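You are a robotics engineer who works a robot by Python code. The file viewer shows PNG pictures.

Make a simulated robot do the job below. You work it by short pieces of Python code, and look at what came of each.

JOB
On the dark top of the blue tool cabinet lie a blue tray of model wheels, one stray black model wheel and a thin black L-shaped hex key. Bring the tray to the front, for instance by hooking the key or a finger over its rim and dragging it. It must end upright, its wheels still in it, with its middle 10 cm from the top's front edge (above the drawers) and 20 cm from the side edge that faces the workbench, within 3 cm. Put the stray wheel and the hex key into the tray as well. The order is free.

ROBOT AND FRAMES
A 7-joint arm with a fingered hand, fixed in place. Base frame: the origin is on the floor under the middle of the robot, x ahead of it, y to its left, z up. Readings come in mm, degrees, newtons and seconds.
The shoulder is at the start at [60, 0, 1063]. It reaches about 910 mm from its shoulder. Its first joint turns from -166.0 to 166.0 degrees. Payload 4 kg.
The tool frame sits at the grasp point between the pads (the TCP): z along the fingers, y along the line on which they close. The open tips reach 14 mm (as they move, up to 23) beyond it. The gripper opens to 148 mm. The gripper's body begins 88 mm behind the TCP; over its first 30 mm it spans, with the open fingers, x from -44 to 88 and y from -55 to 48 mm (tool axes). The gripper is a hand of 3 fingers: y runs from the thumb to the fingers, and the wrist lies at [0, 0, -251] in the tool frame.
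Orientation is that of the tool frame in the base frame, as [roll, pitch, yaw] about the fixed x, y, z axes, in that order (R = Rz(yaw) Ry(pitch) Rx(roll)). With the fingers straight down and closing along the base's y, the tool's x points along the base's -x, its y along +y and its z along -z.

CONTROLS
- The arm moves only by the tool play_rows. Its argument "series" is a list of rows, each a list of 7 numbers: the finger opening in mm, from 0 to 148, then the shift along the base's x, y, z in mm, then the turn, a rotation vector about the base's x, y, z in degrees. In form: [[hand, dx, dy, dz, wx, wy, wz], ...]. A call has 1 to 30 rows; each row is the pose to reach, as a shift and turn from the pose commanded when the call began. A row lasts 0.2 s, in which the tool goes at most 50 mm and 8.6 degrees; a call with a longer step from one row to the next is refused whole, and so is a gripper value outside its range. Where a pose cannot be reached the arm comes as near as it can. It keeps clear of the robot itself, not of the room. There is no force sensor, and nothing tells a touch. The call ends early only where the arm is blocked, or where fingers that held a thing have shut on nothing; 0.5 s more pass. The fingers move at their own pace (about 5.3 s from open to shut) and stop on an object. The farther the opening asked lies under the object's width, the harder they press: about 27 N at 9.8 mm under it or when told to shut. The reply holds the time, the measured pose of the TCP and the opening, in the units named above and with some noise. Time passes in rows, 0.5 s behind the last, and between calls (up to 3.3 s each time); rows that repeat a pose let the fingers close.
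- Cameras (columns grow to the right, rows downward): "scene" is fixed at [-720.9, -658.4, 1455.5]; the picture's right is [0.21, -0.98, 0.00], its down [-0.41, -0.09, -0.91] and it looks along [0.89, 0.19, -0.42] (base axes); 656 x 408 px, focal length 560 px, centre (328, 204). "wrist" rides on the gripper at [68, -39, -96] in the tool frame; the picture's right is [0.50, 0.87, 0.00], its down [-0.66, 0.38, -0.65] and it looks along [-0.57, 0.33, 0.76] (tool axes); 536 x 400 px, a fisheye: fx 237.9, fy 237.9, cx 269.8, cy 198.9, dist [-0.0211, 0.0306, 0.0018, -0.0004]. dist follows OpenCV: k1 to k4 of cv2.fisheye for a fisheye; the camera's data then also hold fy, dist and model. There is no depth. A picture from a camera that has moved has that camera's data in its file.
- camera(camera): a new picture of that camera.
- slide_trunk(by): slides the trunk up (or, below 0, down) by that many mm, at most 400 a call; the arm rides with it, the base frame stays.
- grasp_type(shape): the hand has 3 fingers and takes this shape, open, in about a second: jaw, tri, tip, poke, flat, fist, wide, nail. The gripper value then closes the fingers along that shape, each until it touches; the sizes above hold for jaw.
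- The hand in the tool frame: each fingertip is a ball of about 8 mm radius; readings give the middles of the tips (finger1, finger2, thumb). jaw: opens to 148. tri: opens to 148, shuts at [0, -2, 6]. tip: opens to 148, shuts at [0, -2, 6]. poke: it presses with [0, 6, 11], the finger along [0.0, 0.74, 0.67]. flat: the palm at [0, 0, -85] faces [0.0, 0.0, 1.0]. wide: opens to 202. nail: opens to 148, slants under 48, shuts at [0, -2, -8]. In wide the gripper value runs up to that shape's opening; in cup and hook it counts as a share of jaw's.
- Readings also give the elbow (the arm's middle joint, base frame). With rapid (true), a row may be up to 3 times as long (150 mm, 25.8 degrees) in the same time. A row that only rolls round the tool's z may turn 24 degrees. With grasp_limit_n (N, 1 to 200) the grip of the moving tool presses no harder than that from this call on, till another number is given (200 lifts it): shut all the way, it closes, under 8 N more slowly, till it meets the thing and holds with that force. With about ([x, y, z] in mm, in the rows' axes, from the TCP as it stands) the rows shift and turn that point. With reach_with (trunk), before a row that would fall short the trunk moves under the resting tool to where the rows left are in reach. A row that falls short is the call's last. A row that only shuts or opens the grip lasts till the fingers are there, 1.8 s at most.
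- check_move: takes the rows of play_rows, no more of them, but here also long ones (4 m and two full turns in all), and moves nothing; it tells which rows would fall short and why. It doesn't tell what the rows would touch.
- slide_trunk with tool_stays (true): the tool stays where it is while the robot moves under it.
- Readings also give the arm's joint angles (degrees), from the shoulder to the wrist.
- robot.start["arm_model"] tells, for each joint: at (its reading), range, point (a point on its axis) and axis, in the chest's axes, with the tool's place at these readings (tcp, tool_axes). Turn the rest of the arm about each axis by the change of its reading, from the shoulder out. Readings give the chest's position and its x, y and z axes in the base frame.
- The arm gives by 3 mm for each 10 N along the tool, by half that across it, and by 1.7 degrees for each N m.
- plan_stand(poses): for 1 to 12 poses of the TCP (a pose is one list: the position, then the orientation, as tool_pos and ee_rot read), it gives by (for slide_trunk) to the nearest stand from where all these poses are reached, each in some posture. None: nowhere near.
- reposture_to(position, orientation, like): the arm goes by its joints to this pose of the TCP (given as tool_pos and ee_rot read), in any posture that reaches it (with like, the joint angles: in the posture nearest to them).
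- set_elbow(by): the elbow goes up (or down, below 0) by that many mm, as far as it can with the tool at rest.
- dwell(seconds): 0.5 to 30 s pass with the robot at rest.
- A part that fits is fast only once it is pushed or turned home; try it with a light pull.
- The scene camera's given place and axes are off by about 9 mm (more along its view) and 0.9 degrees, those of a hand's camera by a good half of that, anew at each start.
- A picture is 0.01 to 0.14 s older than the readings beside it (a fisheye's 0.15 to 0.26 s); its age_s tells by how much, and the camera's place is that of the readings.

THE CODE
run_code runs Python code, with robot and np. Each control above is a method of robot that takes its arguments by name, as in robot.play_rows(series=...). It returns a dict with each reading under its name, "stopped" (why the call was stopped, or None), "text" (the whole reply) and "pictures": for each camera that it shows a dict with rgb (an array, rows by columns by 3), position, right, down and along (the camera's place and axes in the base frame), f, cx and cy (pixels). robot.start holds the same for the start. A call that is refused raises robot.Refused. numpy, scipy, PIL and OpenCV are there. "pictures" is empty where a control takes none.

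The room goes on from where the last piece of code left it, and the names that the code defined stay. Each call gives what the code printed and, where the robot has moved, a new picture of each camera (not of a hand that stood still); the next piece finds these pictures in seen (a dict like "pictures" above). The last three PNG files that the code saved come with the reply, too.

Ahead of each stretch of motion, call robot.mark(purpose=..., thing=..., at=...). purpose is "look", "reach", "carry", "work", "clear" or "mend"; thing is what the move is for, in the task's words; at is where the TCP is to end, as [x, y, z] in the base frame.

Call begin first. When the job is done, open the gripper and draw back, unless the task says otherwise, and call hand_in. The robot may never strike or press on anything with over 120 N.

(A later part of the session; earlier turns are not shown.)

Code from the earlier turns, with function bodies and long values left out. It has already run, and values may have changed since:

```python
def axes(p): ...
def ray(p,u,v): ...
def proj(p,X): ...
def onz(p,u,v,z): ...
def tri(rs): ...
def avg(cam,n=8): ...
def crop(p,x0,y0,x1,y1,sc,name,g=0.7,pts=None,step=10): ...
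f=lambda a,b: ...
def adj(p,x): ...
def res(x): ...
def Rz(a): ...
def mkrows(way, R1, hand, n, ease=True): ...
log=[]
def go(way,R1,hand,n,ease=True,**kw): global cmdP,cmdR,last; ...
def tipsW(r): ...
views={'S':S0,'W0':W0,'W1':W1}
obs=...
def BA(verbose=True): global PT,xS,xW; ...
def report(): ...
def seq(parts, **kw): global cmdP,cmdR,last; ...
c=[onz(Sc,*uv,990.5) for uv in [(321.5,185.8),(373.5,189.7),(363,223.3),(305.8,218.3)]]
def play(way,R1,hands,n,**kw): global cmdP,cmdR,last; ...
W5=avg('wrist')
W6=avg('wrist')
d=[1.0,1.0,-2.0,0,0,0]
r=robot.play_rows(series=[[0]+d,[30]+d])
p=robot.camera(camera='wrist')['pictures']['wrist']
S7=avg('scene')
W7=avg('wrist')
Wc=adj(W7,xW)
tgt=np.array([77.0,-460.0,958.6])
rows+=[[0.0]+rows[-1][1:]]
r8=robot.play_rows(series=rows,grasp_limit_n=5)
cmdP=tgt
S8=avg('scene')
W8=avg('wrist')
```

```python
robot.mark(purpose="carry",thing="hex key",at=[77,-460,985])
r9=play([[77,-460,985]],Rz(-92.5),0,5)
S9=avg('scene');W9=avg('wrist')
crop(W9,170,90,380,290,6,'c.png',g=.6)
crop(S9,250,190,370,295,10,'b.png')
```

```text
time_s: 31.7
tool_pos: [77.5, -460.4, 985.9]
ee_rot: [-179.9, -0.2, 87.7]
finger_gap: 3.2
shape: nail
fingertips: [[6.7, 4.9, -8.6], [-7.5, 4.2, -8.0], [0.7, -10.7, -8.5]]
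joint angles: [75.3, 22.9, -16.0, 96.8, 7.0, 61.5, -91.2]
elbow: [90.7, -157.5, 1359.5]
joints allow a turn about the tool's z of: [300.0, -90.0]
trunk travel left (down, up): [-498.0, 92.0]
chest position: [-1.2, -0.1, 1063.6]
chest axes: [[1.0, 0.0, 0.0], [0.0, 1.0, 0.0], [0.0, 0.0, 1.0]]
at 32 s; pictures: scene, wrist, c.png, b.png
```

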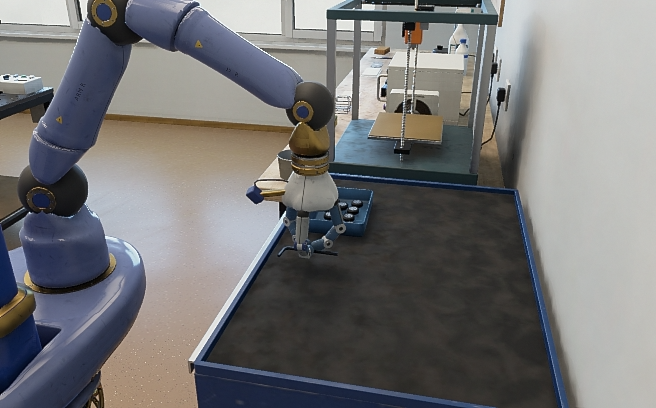

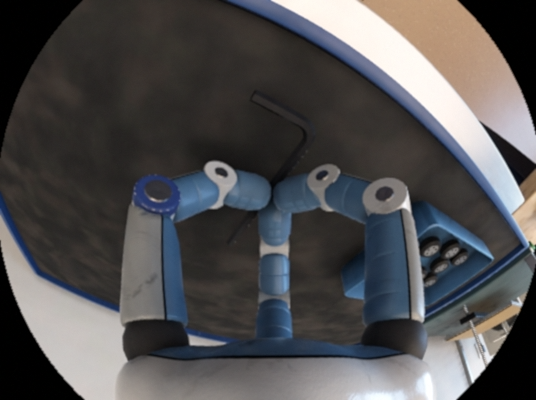

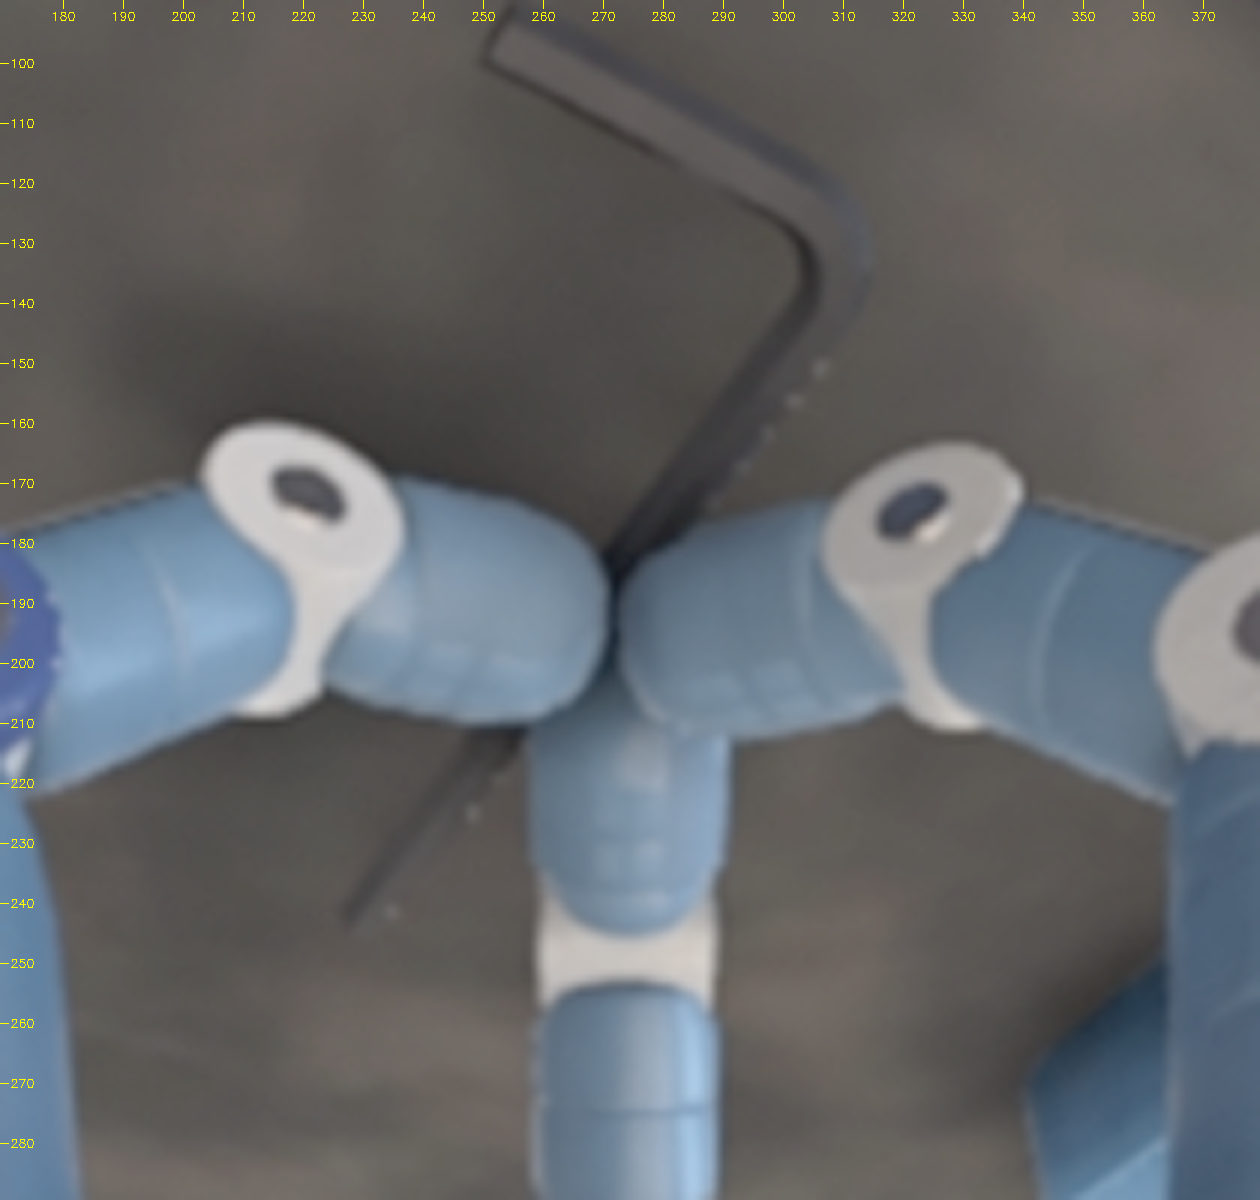

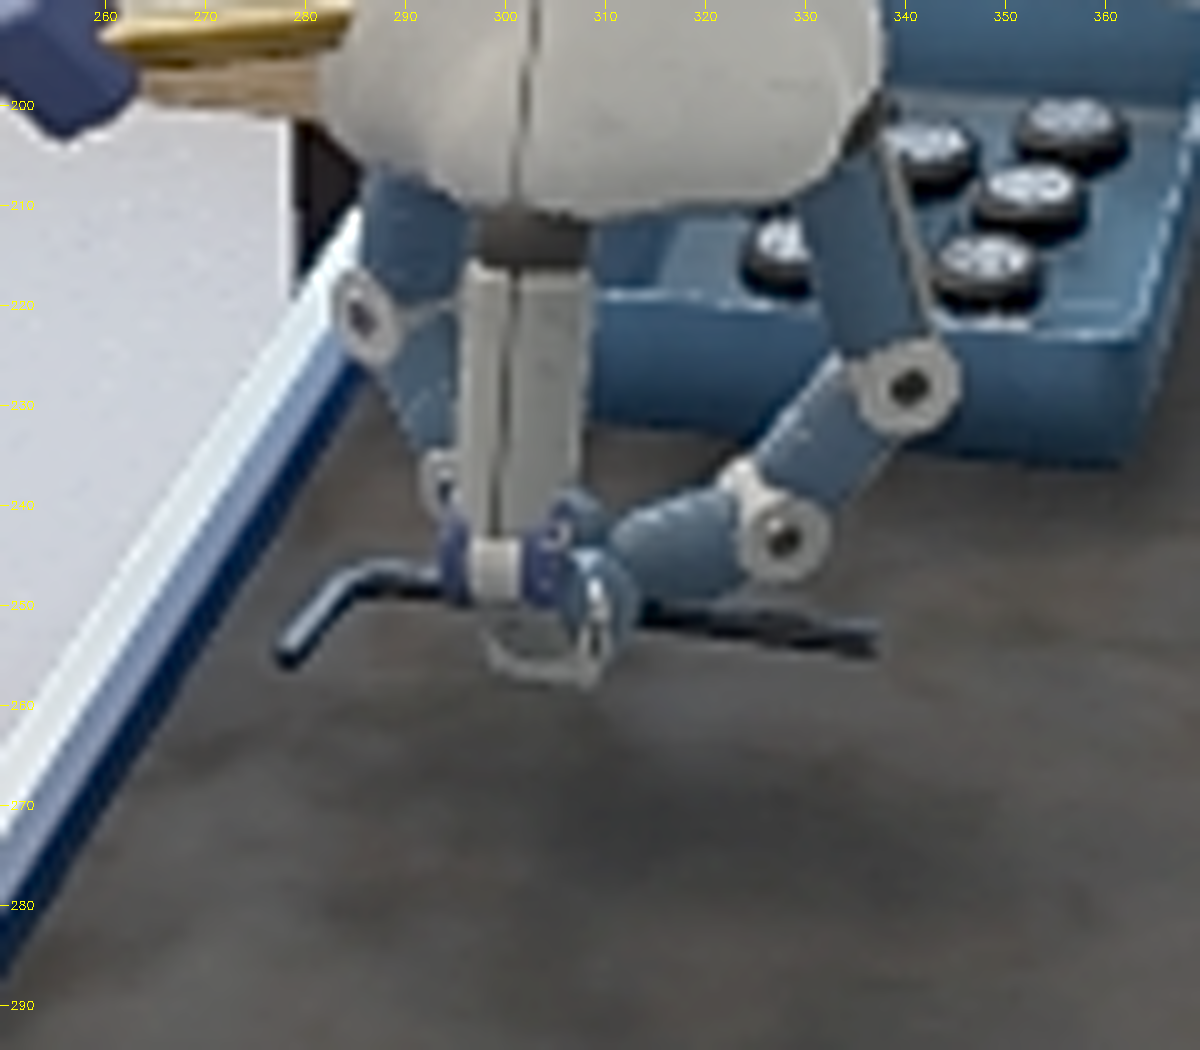

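```python
robot.mark(purpose="carry",thing="hex key",at=[255,-494,976])
r10=play([[98,-463,1002],[170,-477,1009],[240,-491,1003],[254,-494,990],[255,-494,976.5]],Rz(-180),0,16)
S10=avg('scene');W10=avg('wrist')
crop(W10,0,0,536,400,3,'a.png',step=20)
crop(S10,280,150,400,250,10,'b.png')
```

```text
time_s: 35.4
tool_pos: [255.0, -495.6, 977.1]
ee_rot: [-180.0, -0.1, 0.2]
finger_gap: 3.2
shape: nail
fingertips: [[6.7, 4.9, -8.6], [-7.5, 4.2, -8.0], [0.7, -10.7, -8.5]]
joint angles: [50.6, 37.1, -28.2, 78.6, 17.9, 68.8, 9.4]
elbow: [192.9, -189.7, 1313.0]
joints allow a turn about the tool's z of: [180.0, -230.0]
trunk travel left (down, up): [-498.0, 92.0]
chest position: [-1.2, -0.2, 1063.6]
chest axes: [[1.0, 0.0, 0.0001], [0.0, 1.0, 0.0001], [-0.0001, -0.0001, 1.0]]
at 35 s; pictures: scene, wrist, a.png, b.png
```

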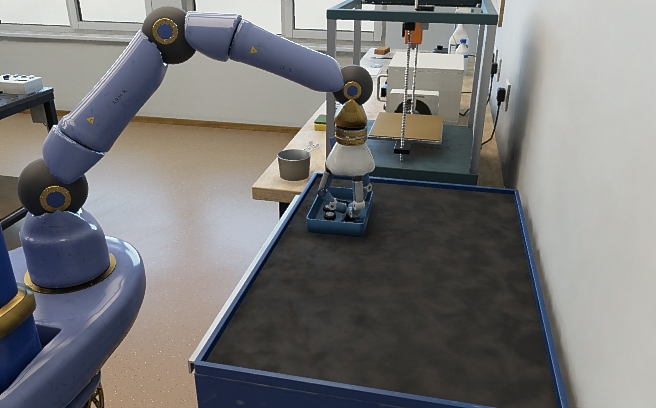

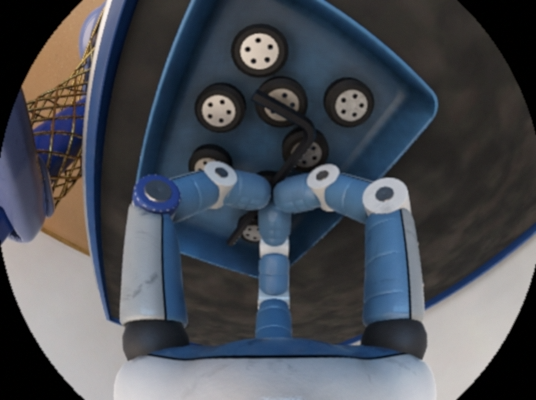

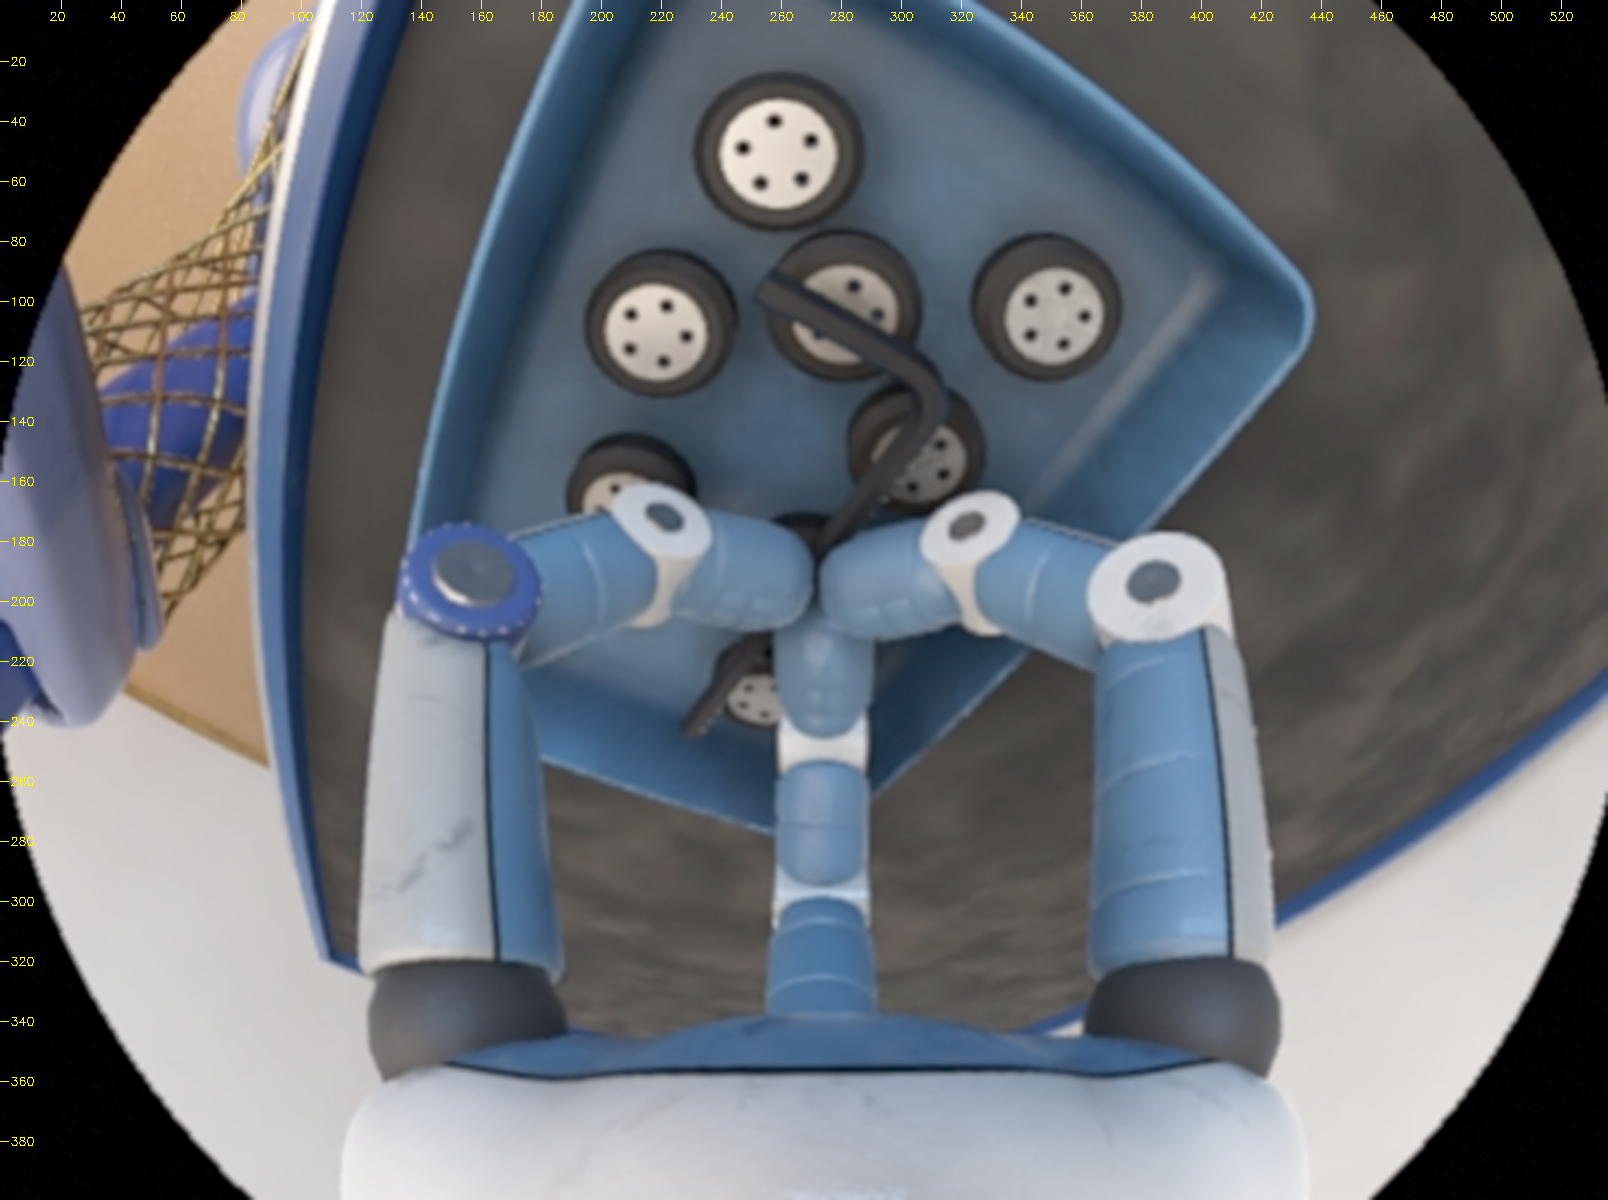

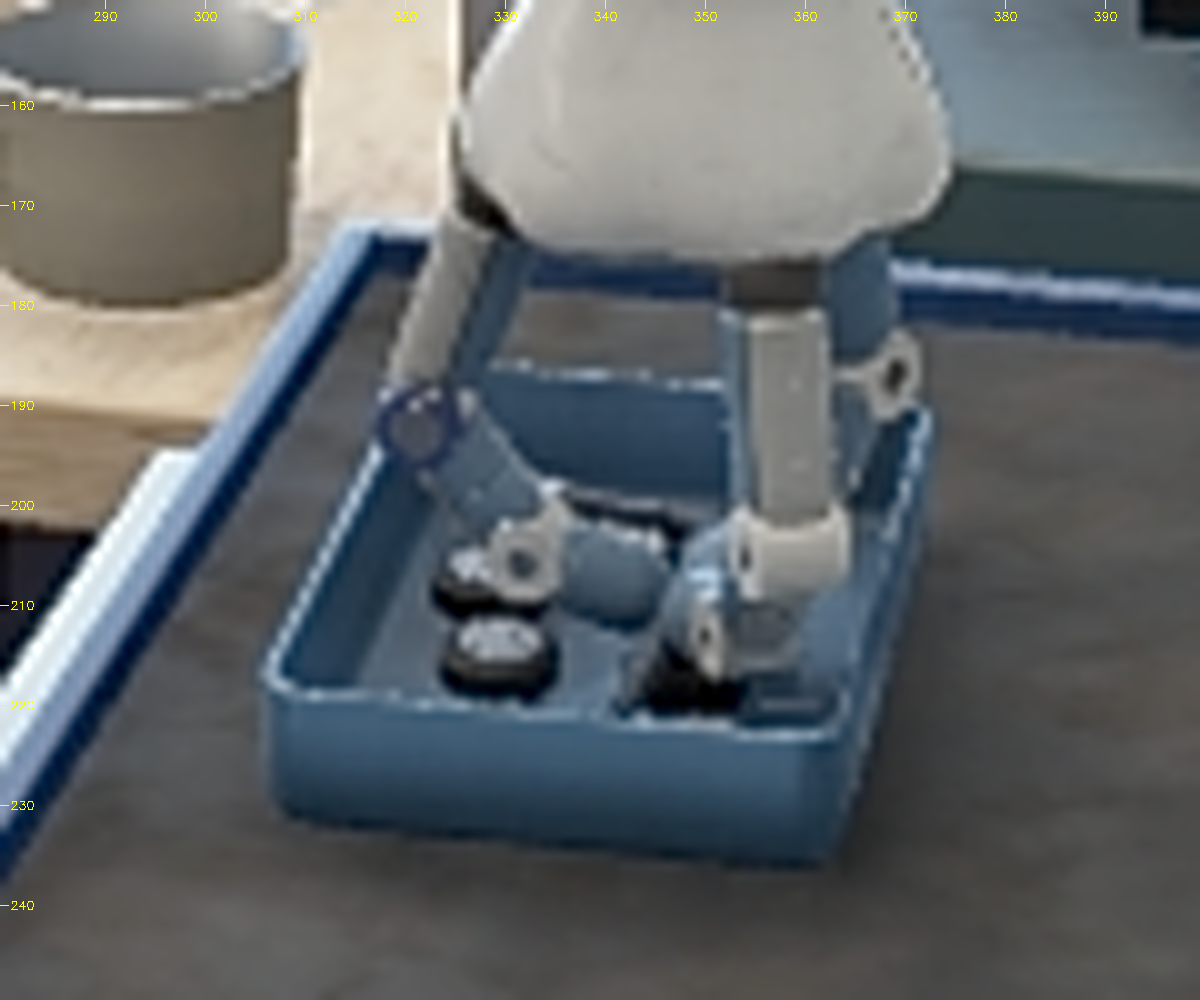

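```python
robot.mark(purpose="clear",thing="hex key",at=[255,-494,975])
d=[0.0,0.0,-1.5,0,0,0]
r=robot.play_rows(series=[[0]+d,[20]+d]);cmdP=cmdP+d[:3];print(r['text'])
S11=avg('scene');W11=avg('wrist')
crop(W11,120,0,440,300,4,'a.png',step=20)
crop(S11,280,150,400,250,10,'b.png')
```

```text
time_s: 36.5
tool_pos: [256.1, -494.8, 975.0]
ee_rot: [-179.9, -0.2, 0.3]
finger_gap: 19.4
shape: nail
fingertips: [[16.7, 8.8, -8.2], [-15.5, 8.8, -7.8], [-0.7, -18.1, -8.6]]
joint angles: [50.6, 37.1, -28.1, 78.7, 17.9, 68.6, 9.2]
elbow: [193.1, -188.6, 1312.4]
joints allow a turn about the tool's z of: [180.0, -230.0]
trunk travel left (down, up): [-498.0, 92.0]
chest position: [-1.2, -0.2, 1063.6]
chest axes: [[1.0, 0.0, 0.0], [0.0, 1.0, 0.0001], [0.0, -0.0001, 1.0]]
at 37 s; pictures: scene, wrist, a.png, b.png
```

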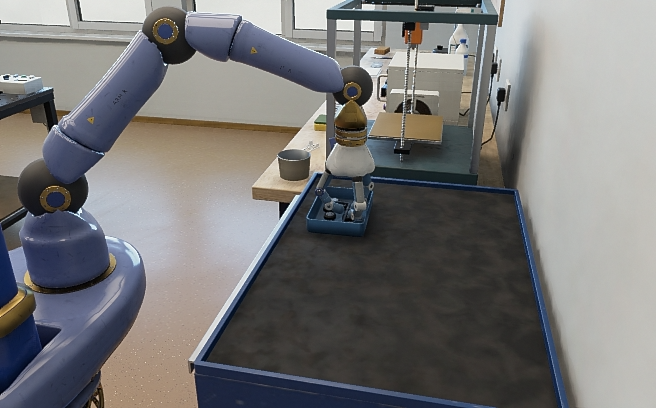

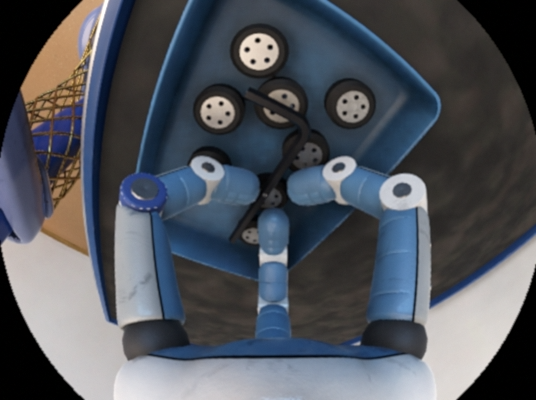

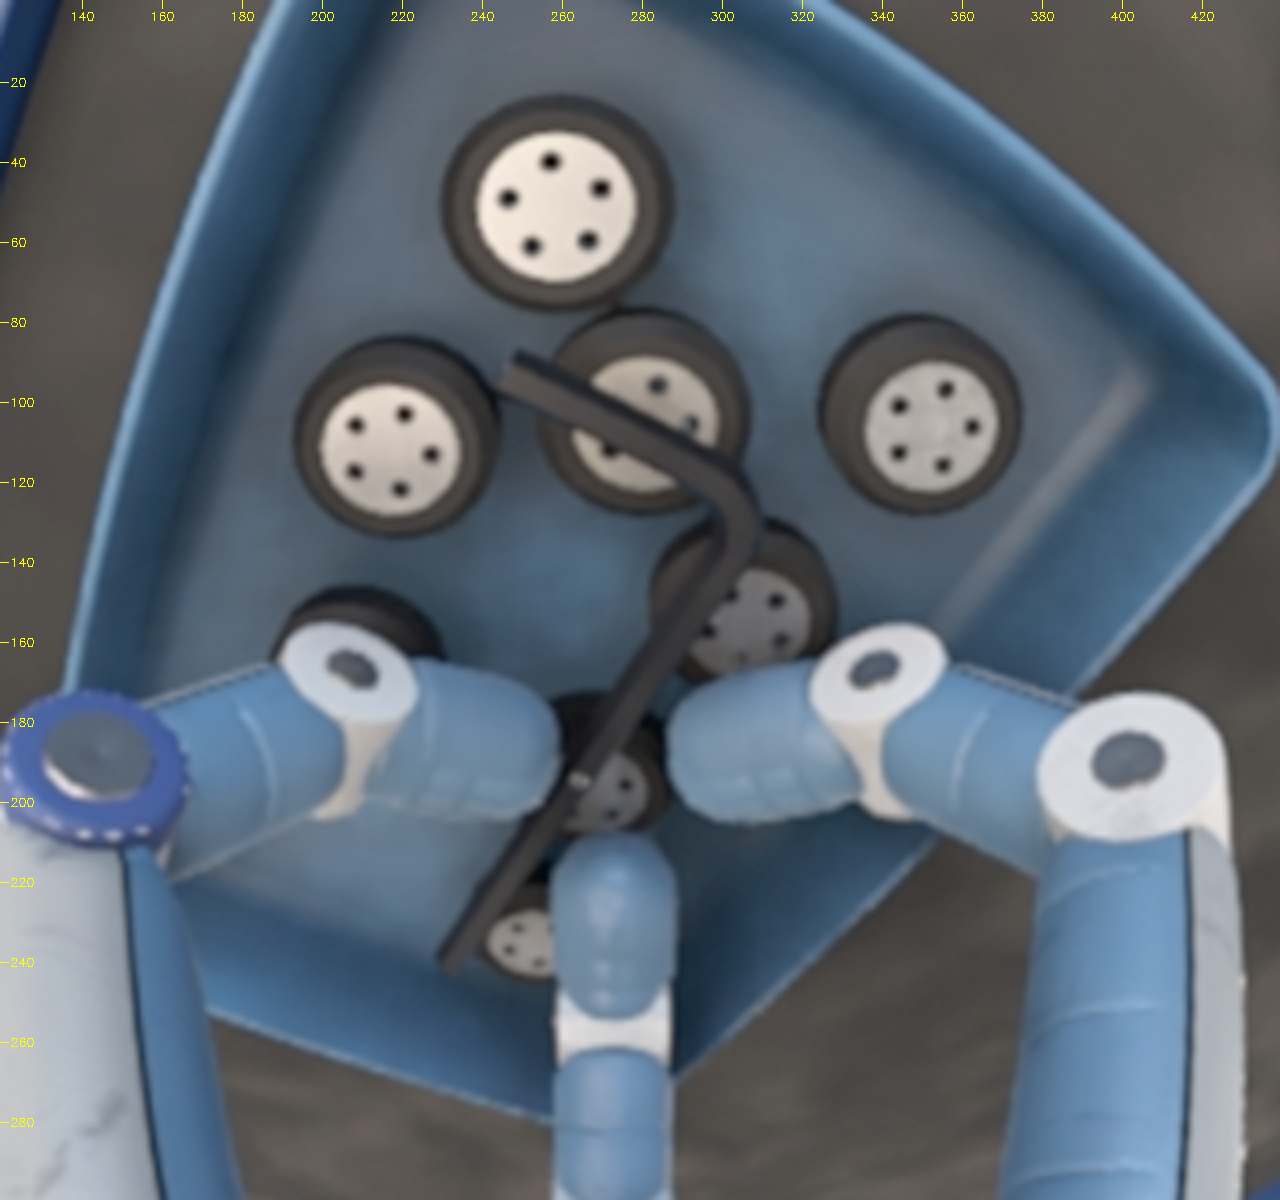

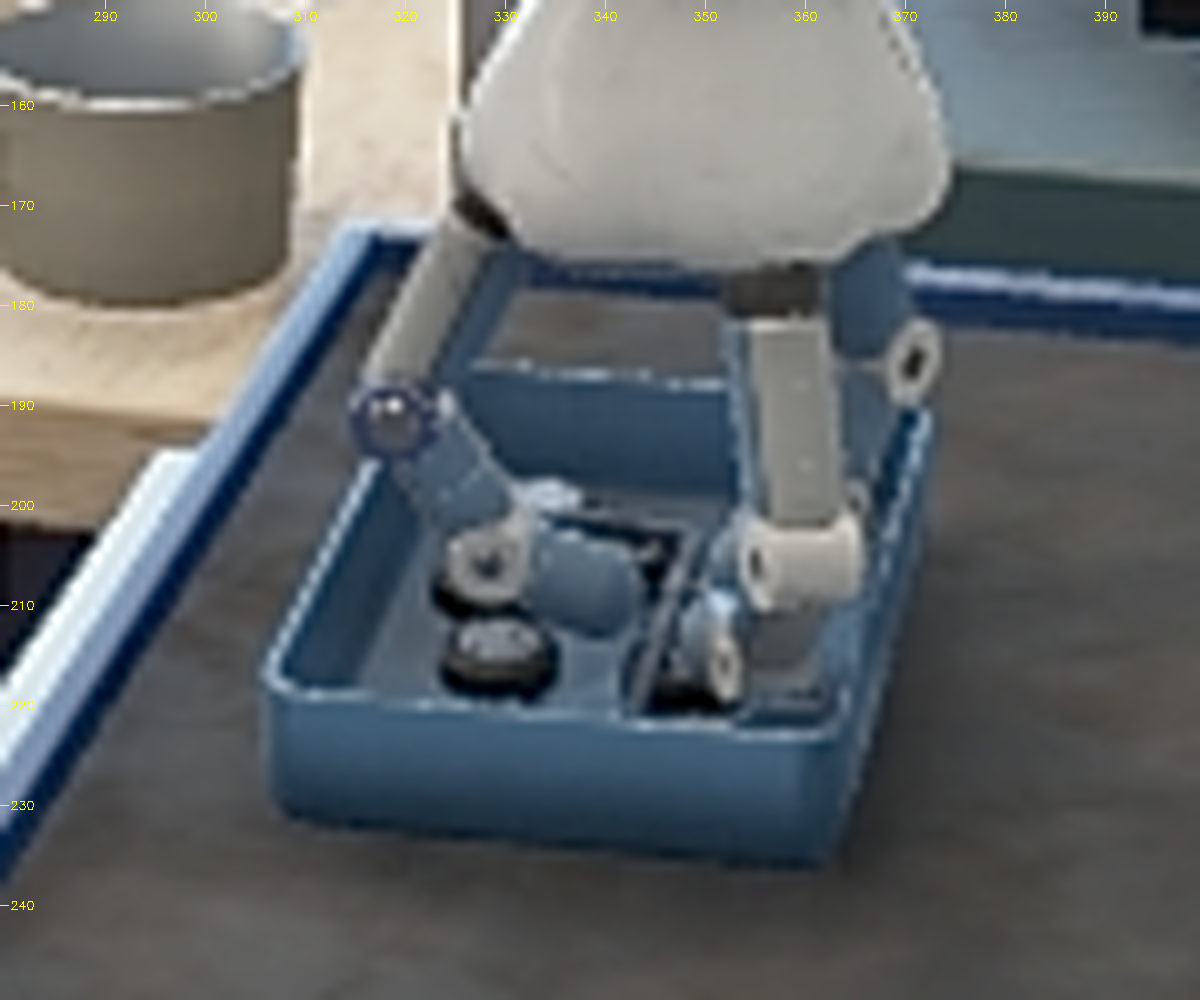

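```python
robot.mark(purpose="clear",thing="hex key",at=[260,-465,1140])
r12=play([[255,-494,1015],[257,-483,1080],[260,-465,1140]],Rz(-180),lambda p:20 if p[2]<1005 else 110,13,grasp_limit_n=200)
S12=avg('scene');W12=avg('wrist')
Sc=adj(S12,xS);Wc=adj(W12,xW)
print('tray middle',np.mean(c,0))
crop(W12,0,0,536,400,3,'a.png',step=20,pts=[proj(Wc,X) for X in c]+[proj(Wc,[x,-375,967]) for x in (100,200,300,400)])
crop(S12,280,150,400,250,10,'b.png',pts=[proj(Sc,X) for X in c]+[proj(Sc,[473,-375,966])])
```

```text
time_s: 39.5
tool_pos: [260.0, -465.1, 1140.0]
ee_rot: [-180.0, -0.1, -0.2]
finger_gap: 108.6
shape: nail
fingertips: [[54.1, 30.8, 6.1], [-53.8, 31.0, 6.2], [0.4, -62.9, 5.9]]
joint angles: [49.1, 28.7, -30.1, 62.4, 14.0, 92.2, 14.7]
elbow: [169.9, -157.5, 1346.0]
joints allow a turn about the tool's z of: [170.0, -200.0]
trunk travel left (down, up): [-498.0, 92.0]
chest position: [-1.3, -0.0, 1063.6]
chest axes: [[1.0, 0.0, 0.0001], [0.0, 1.0, -0.0001], [-0.0001, 0.0001, 1.0]]
tray middle [ 266.4 -477.6  990.5]
at 40 s; pictures: scene, wrist, a.png, b.png
```

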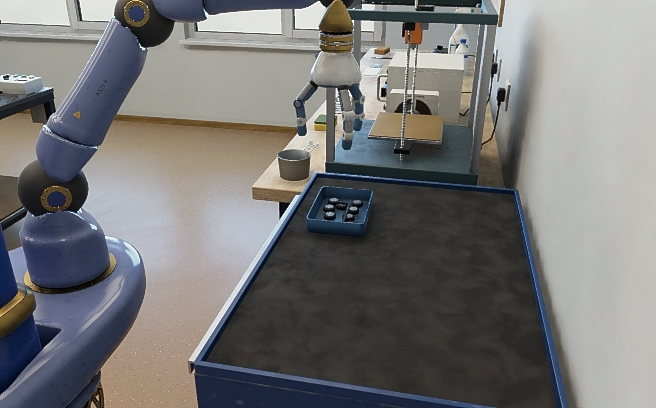

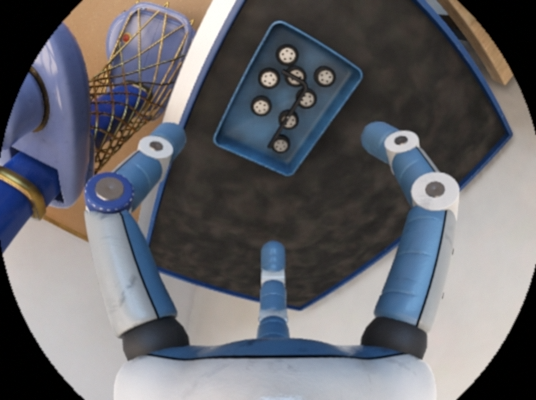

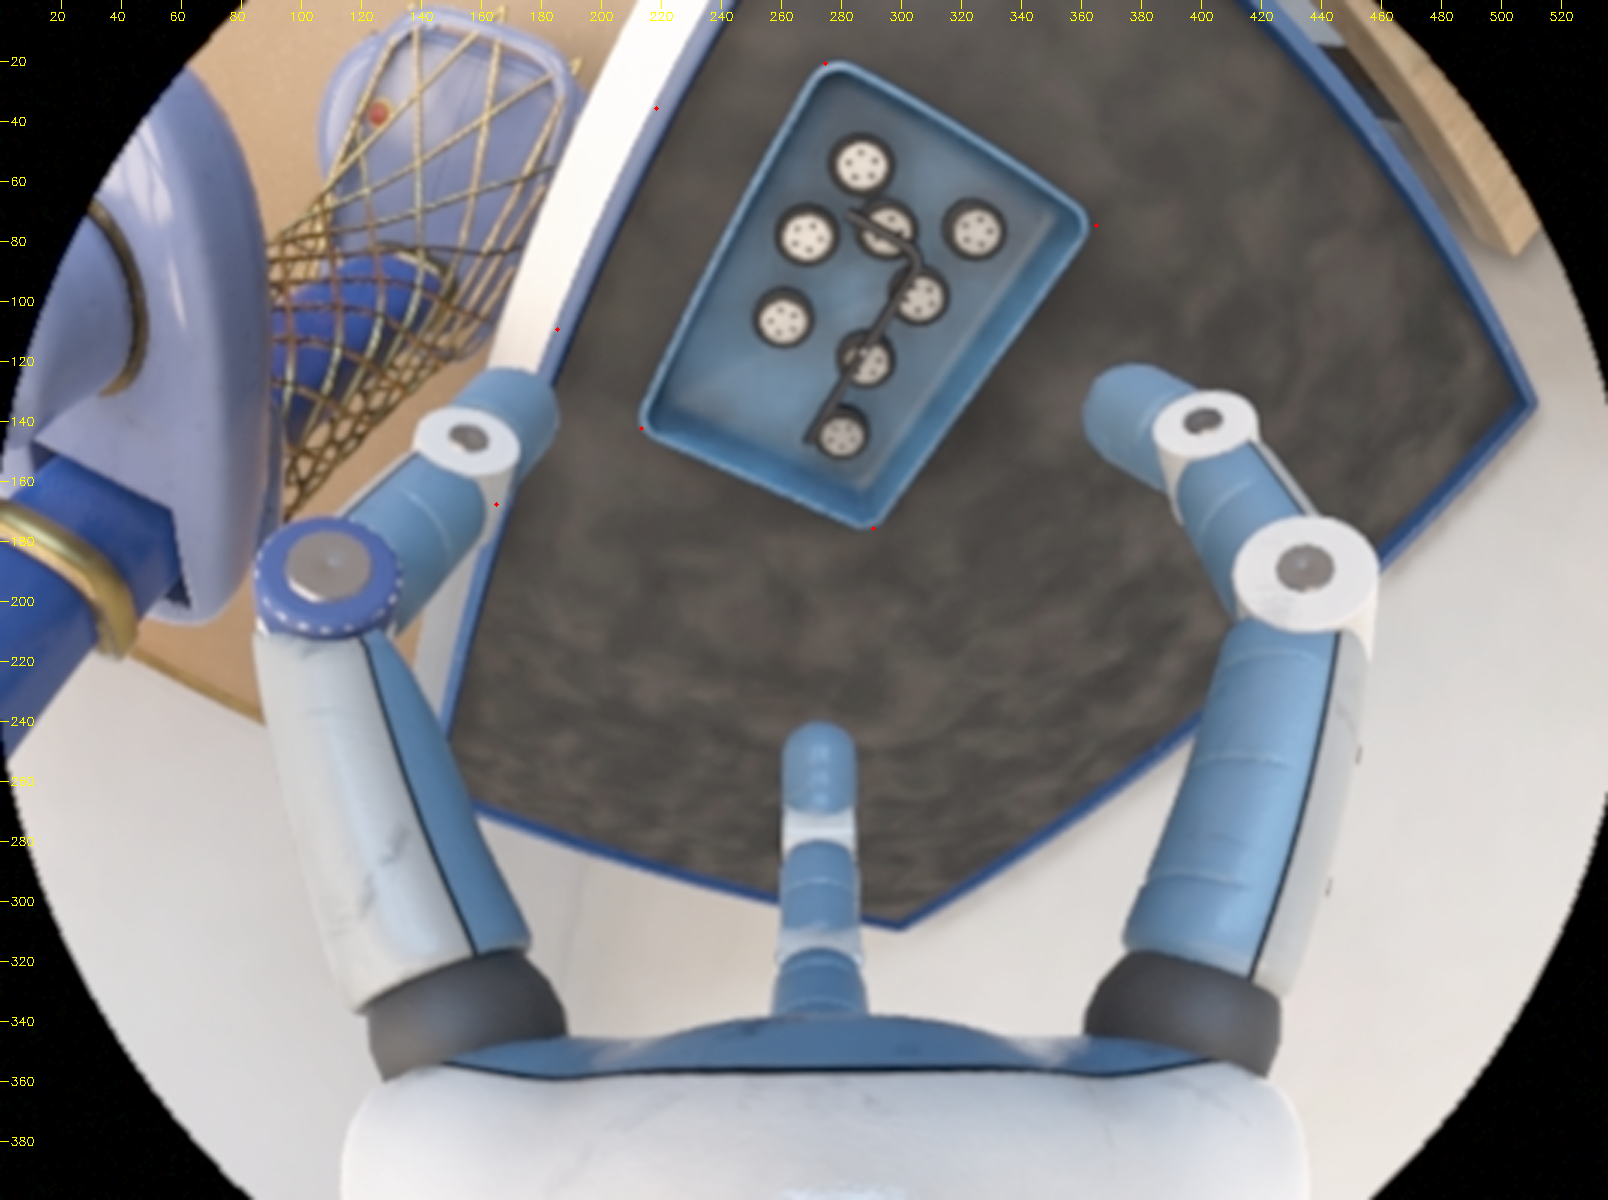

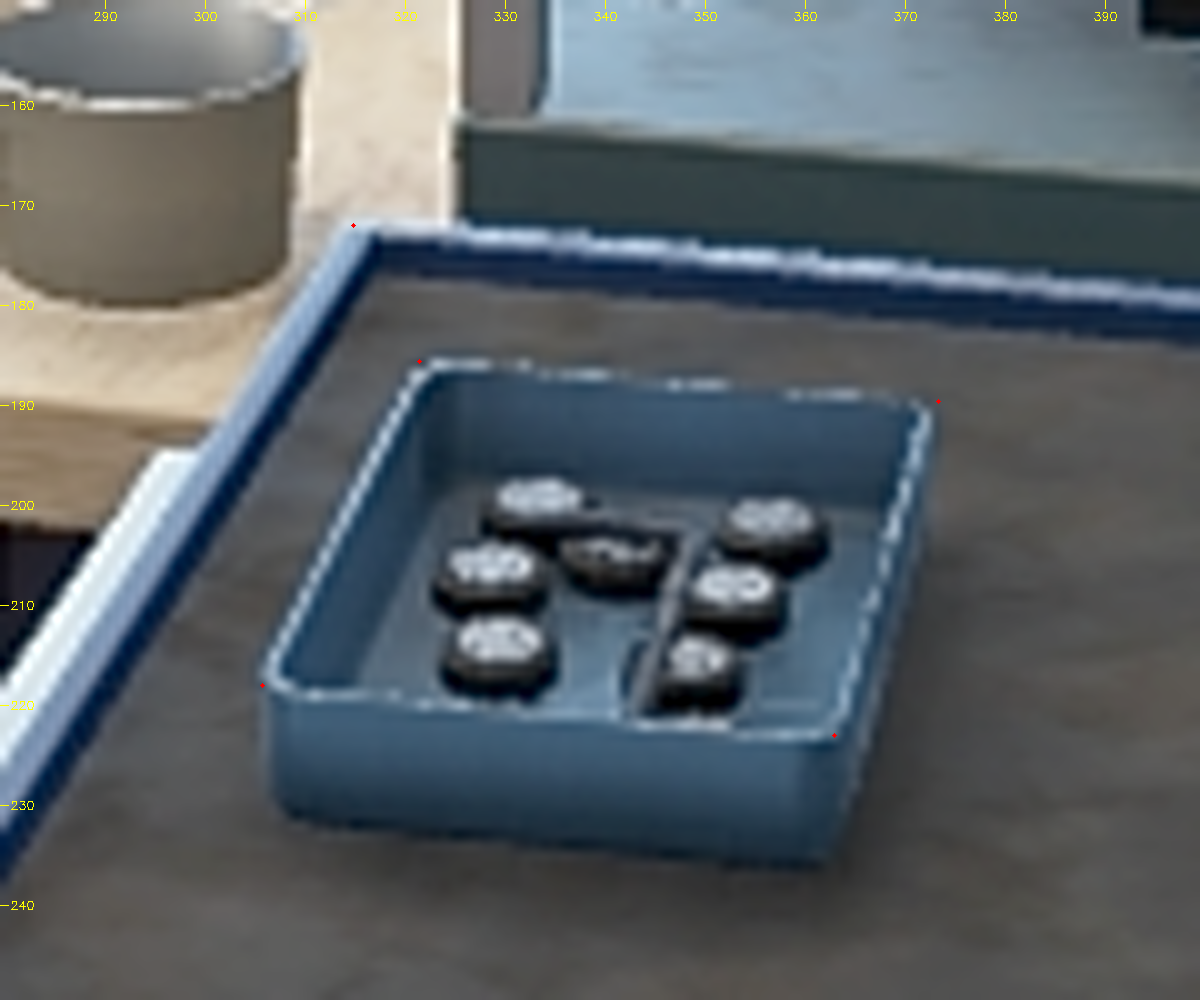

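Request:
hand_in()

```text
Handed in.
```

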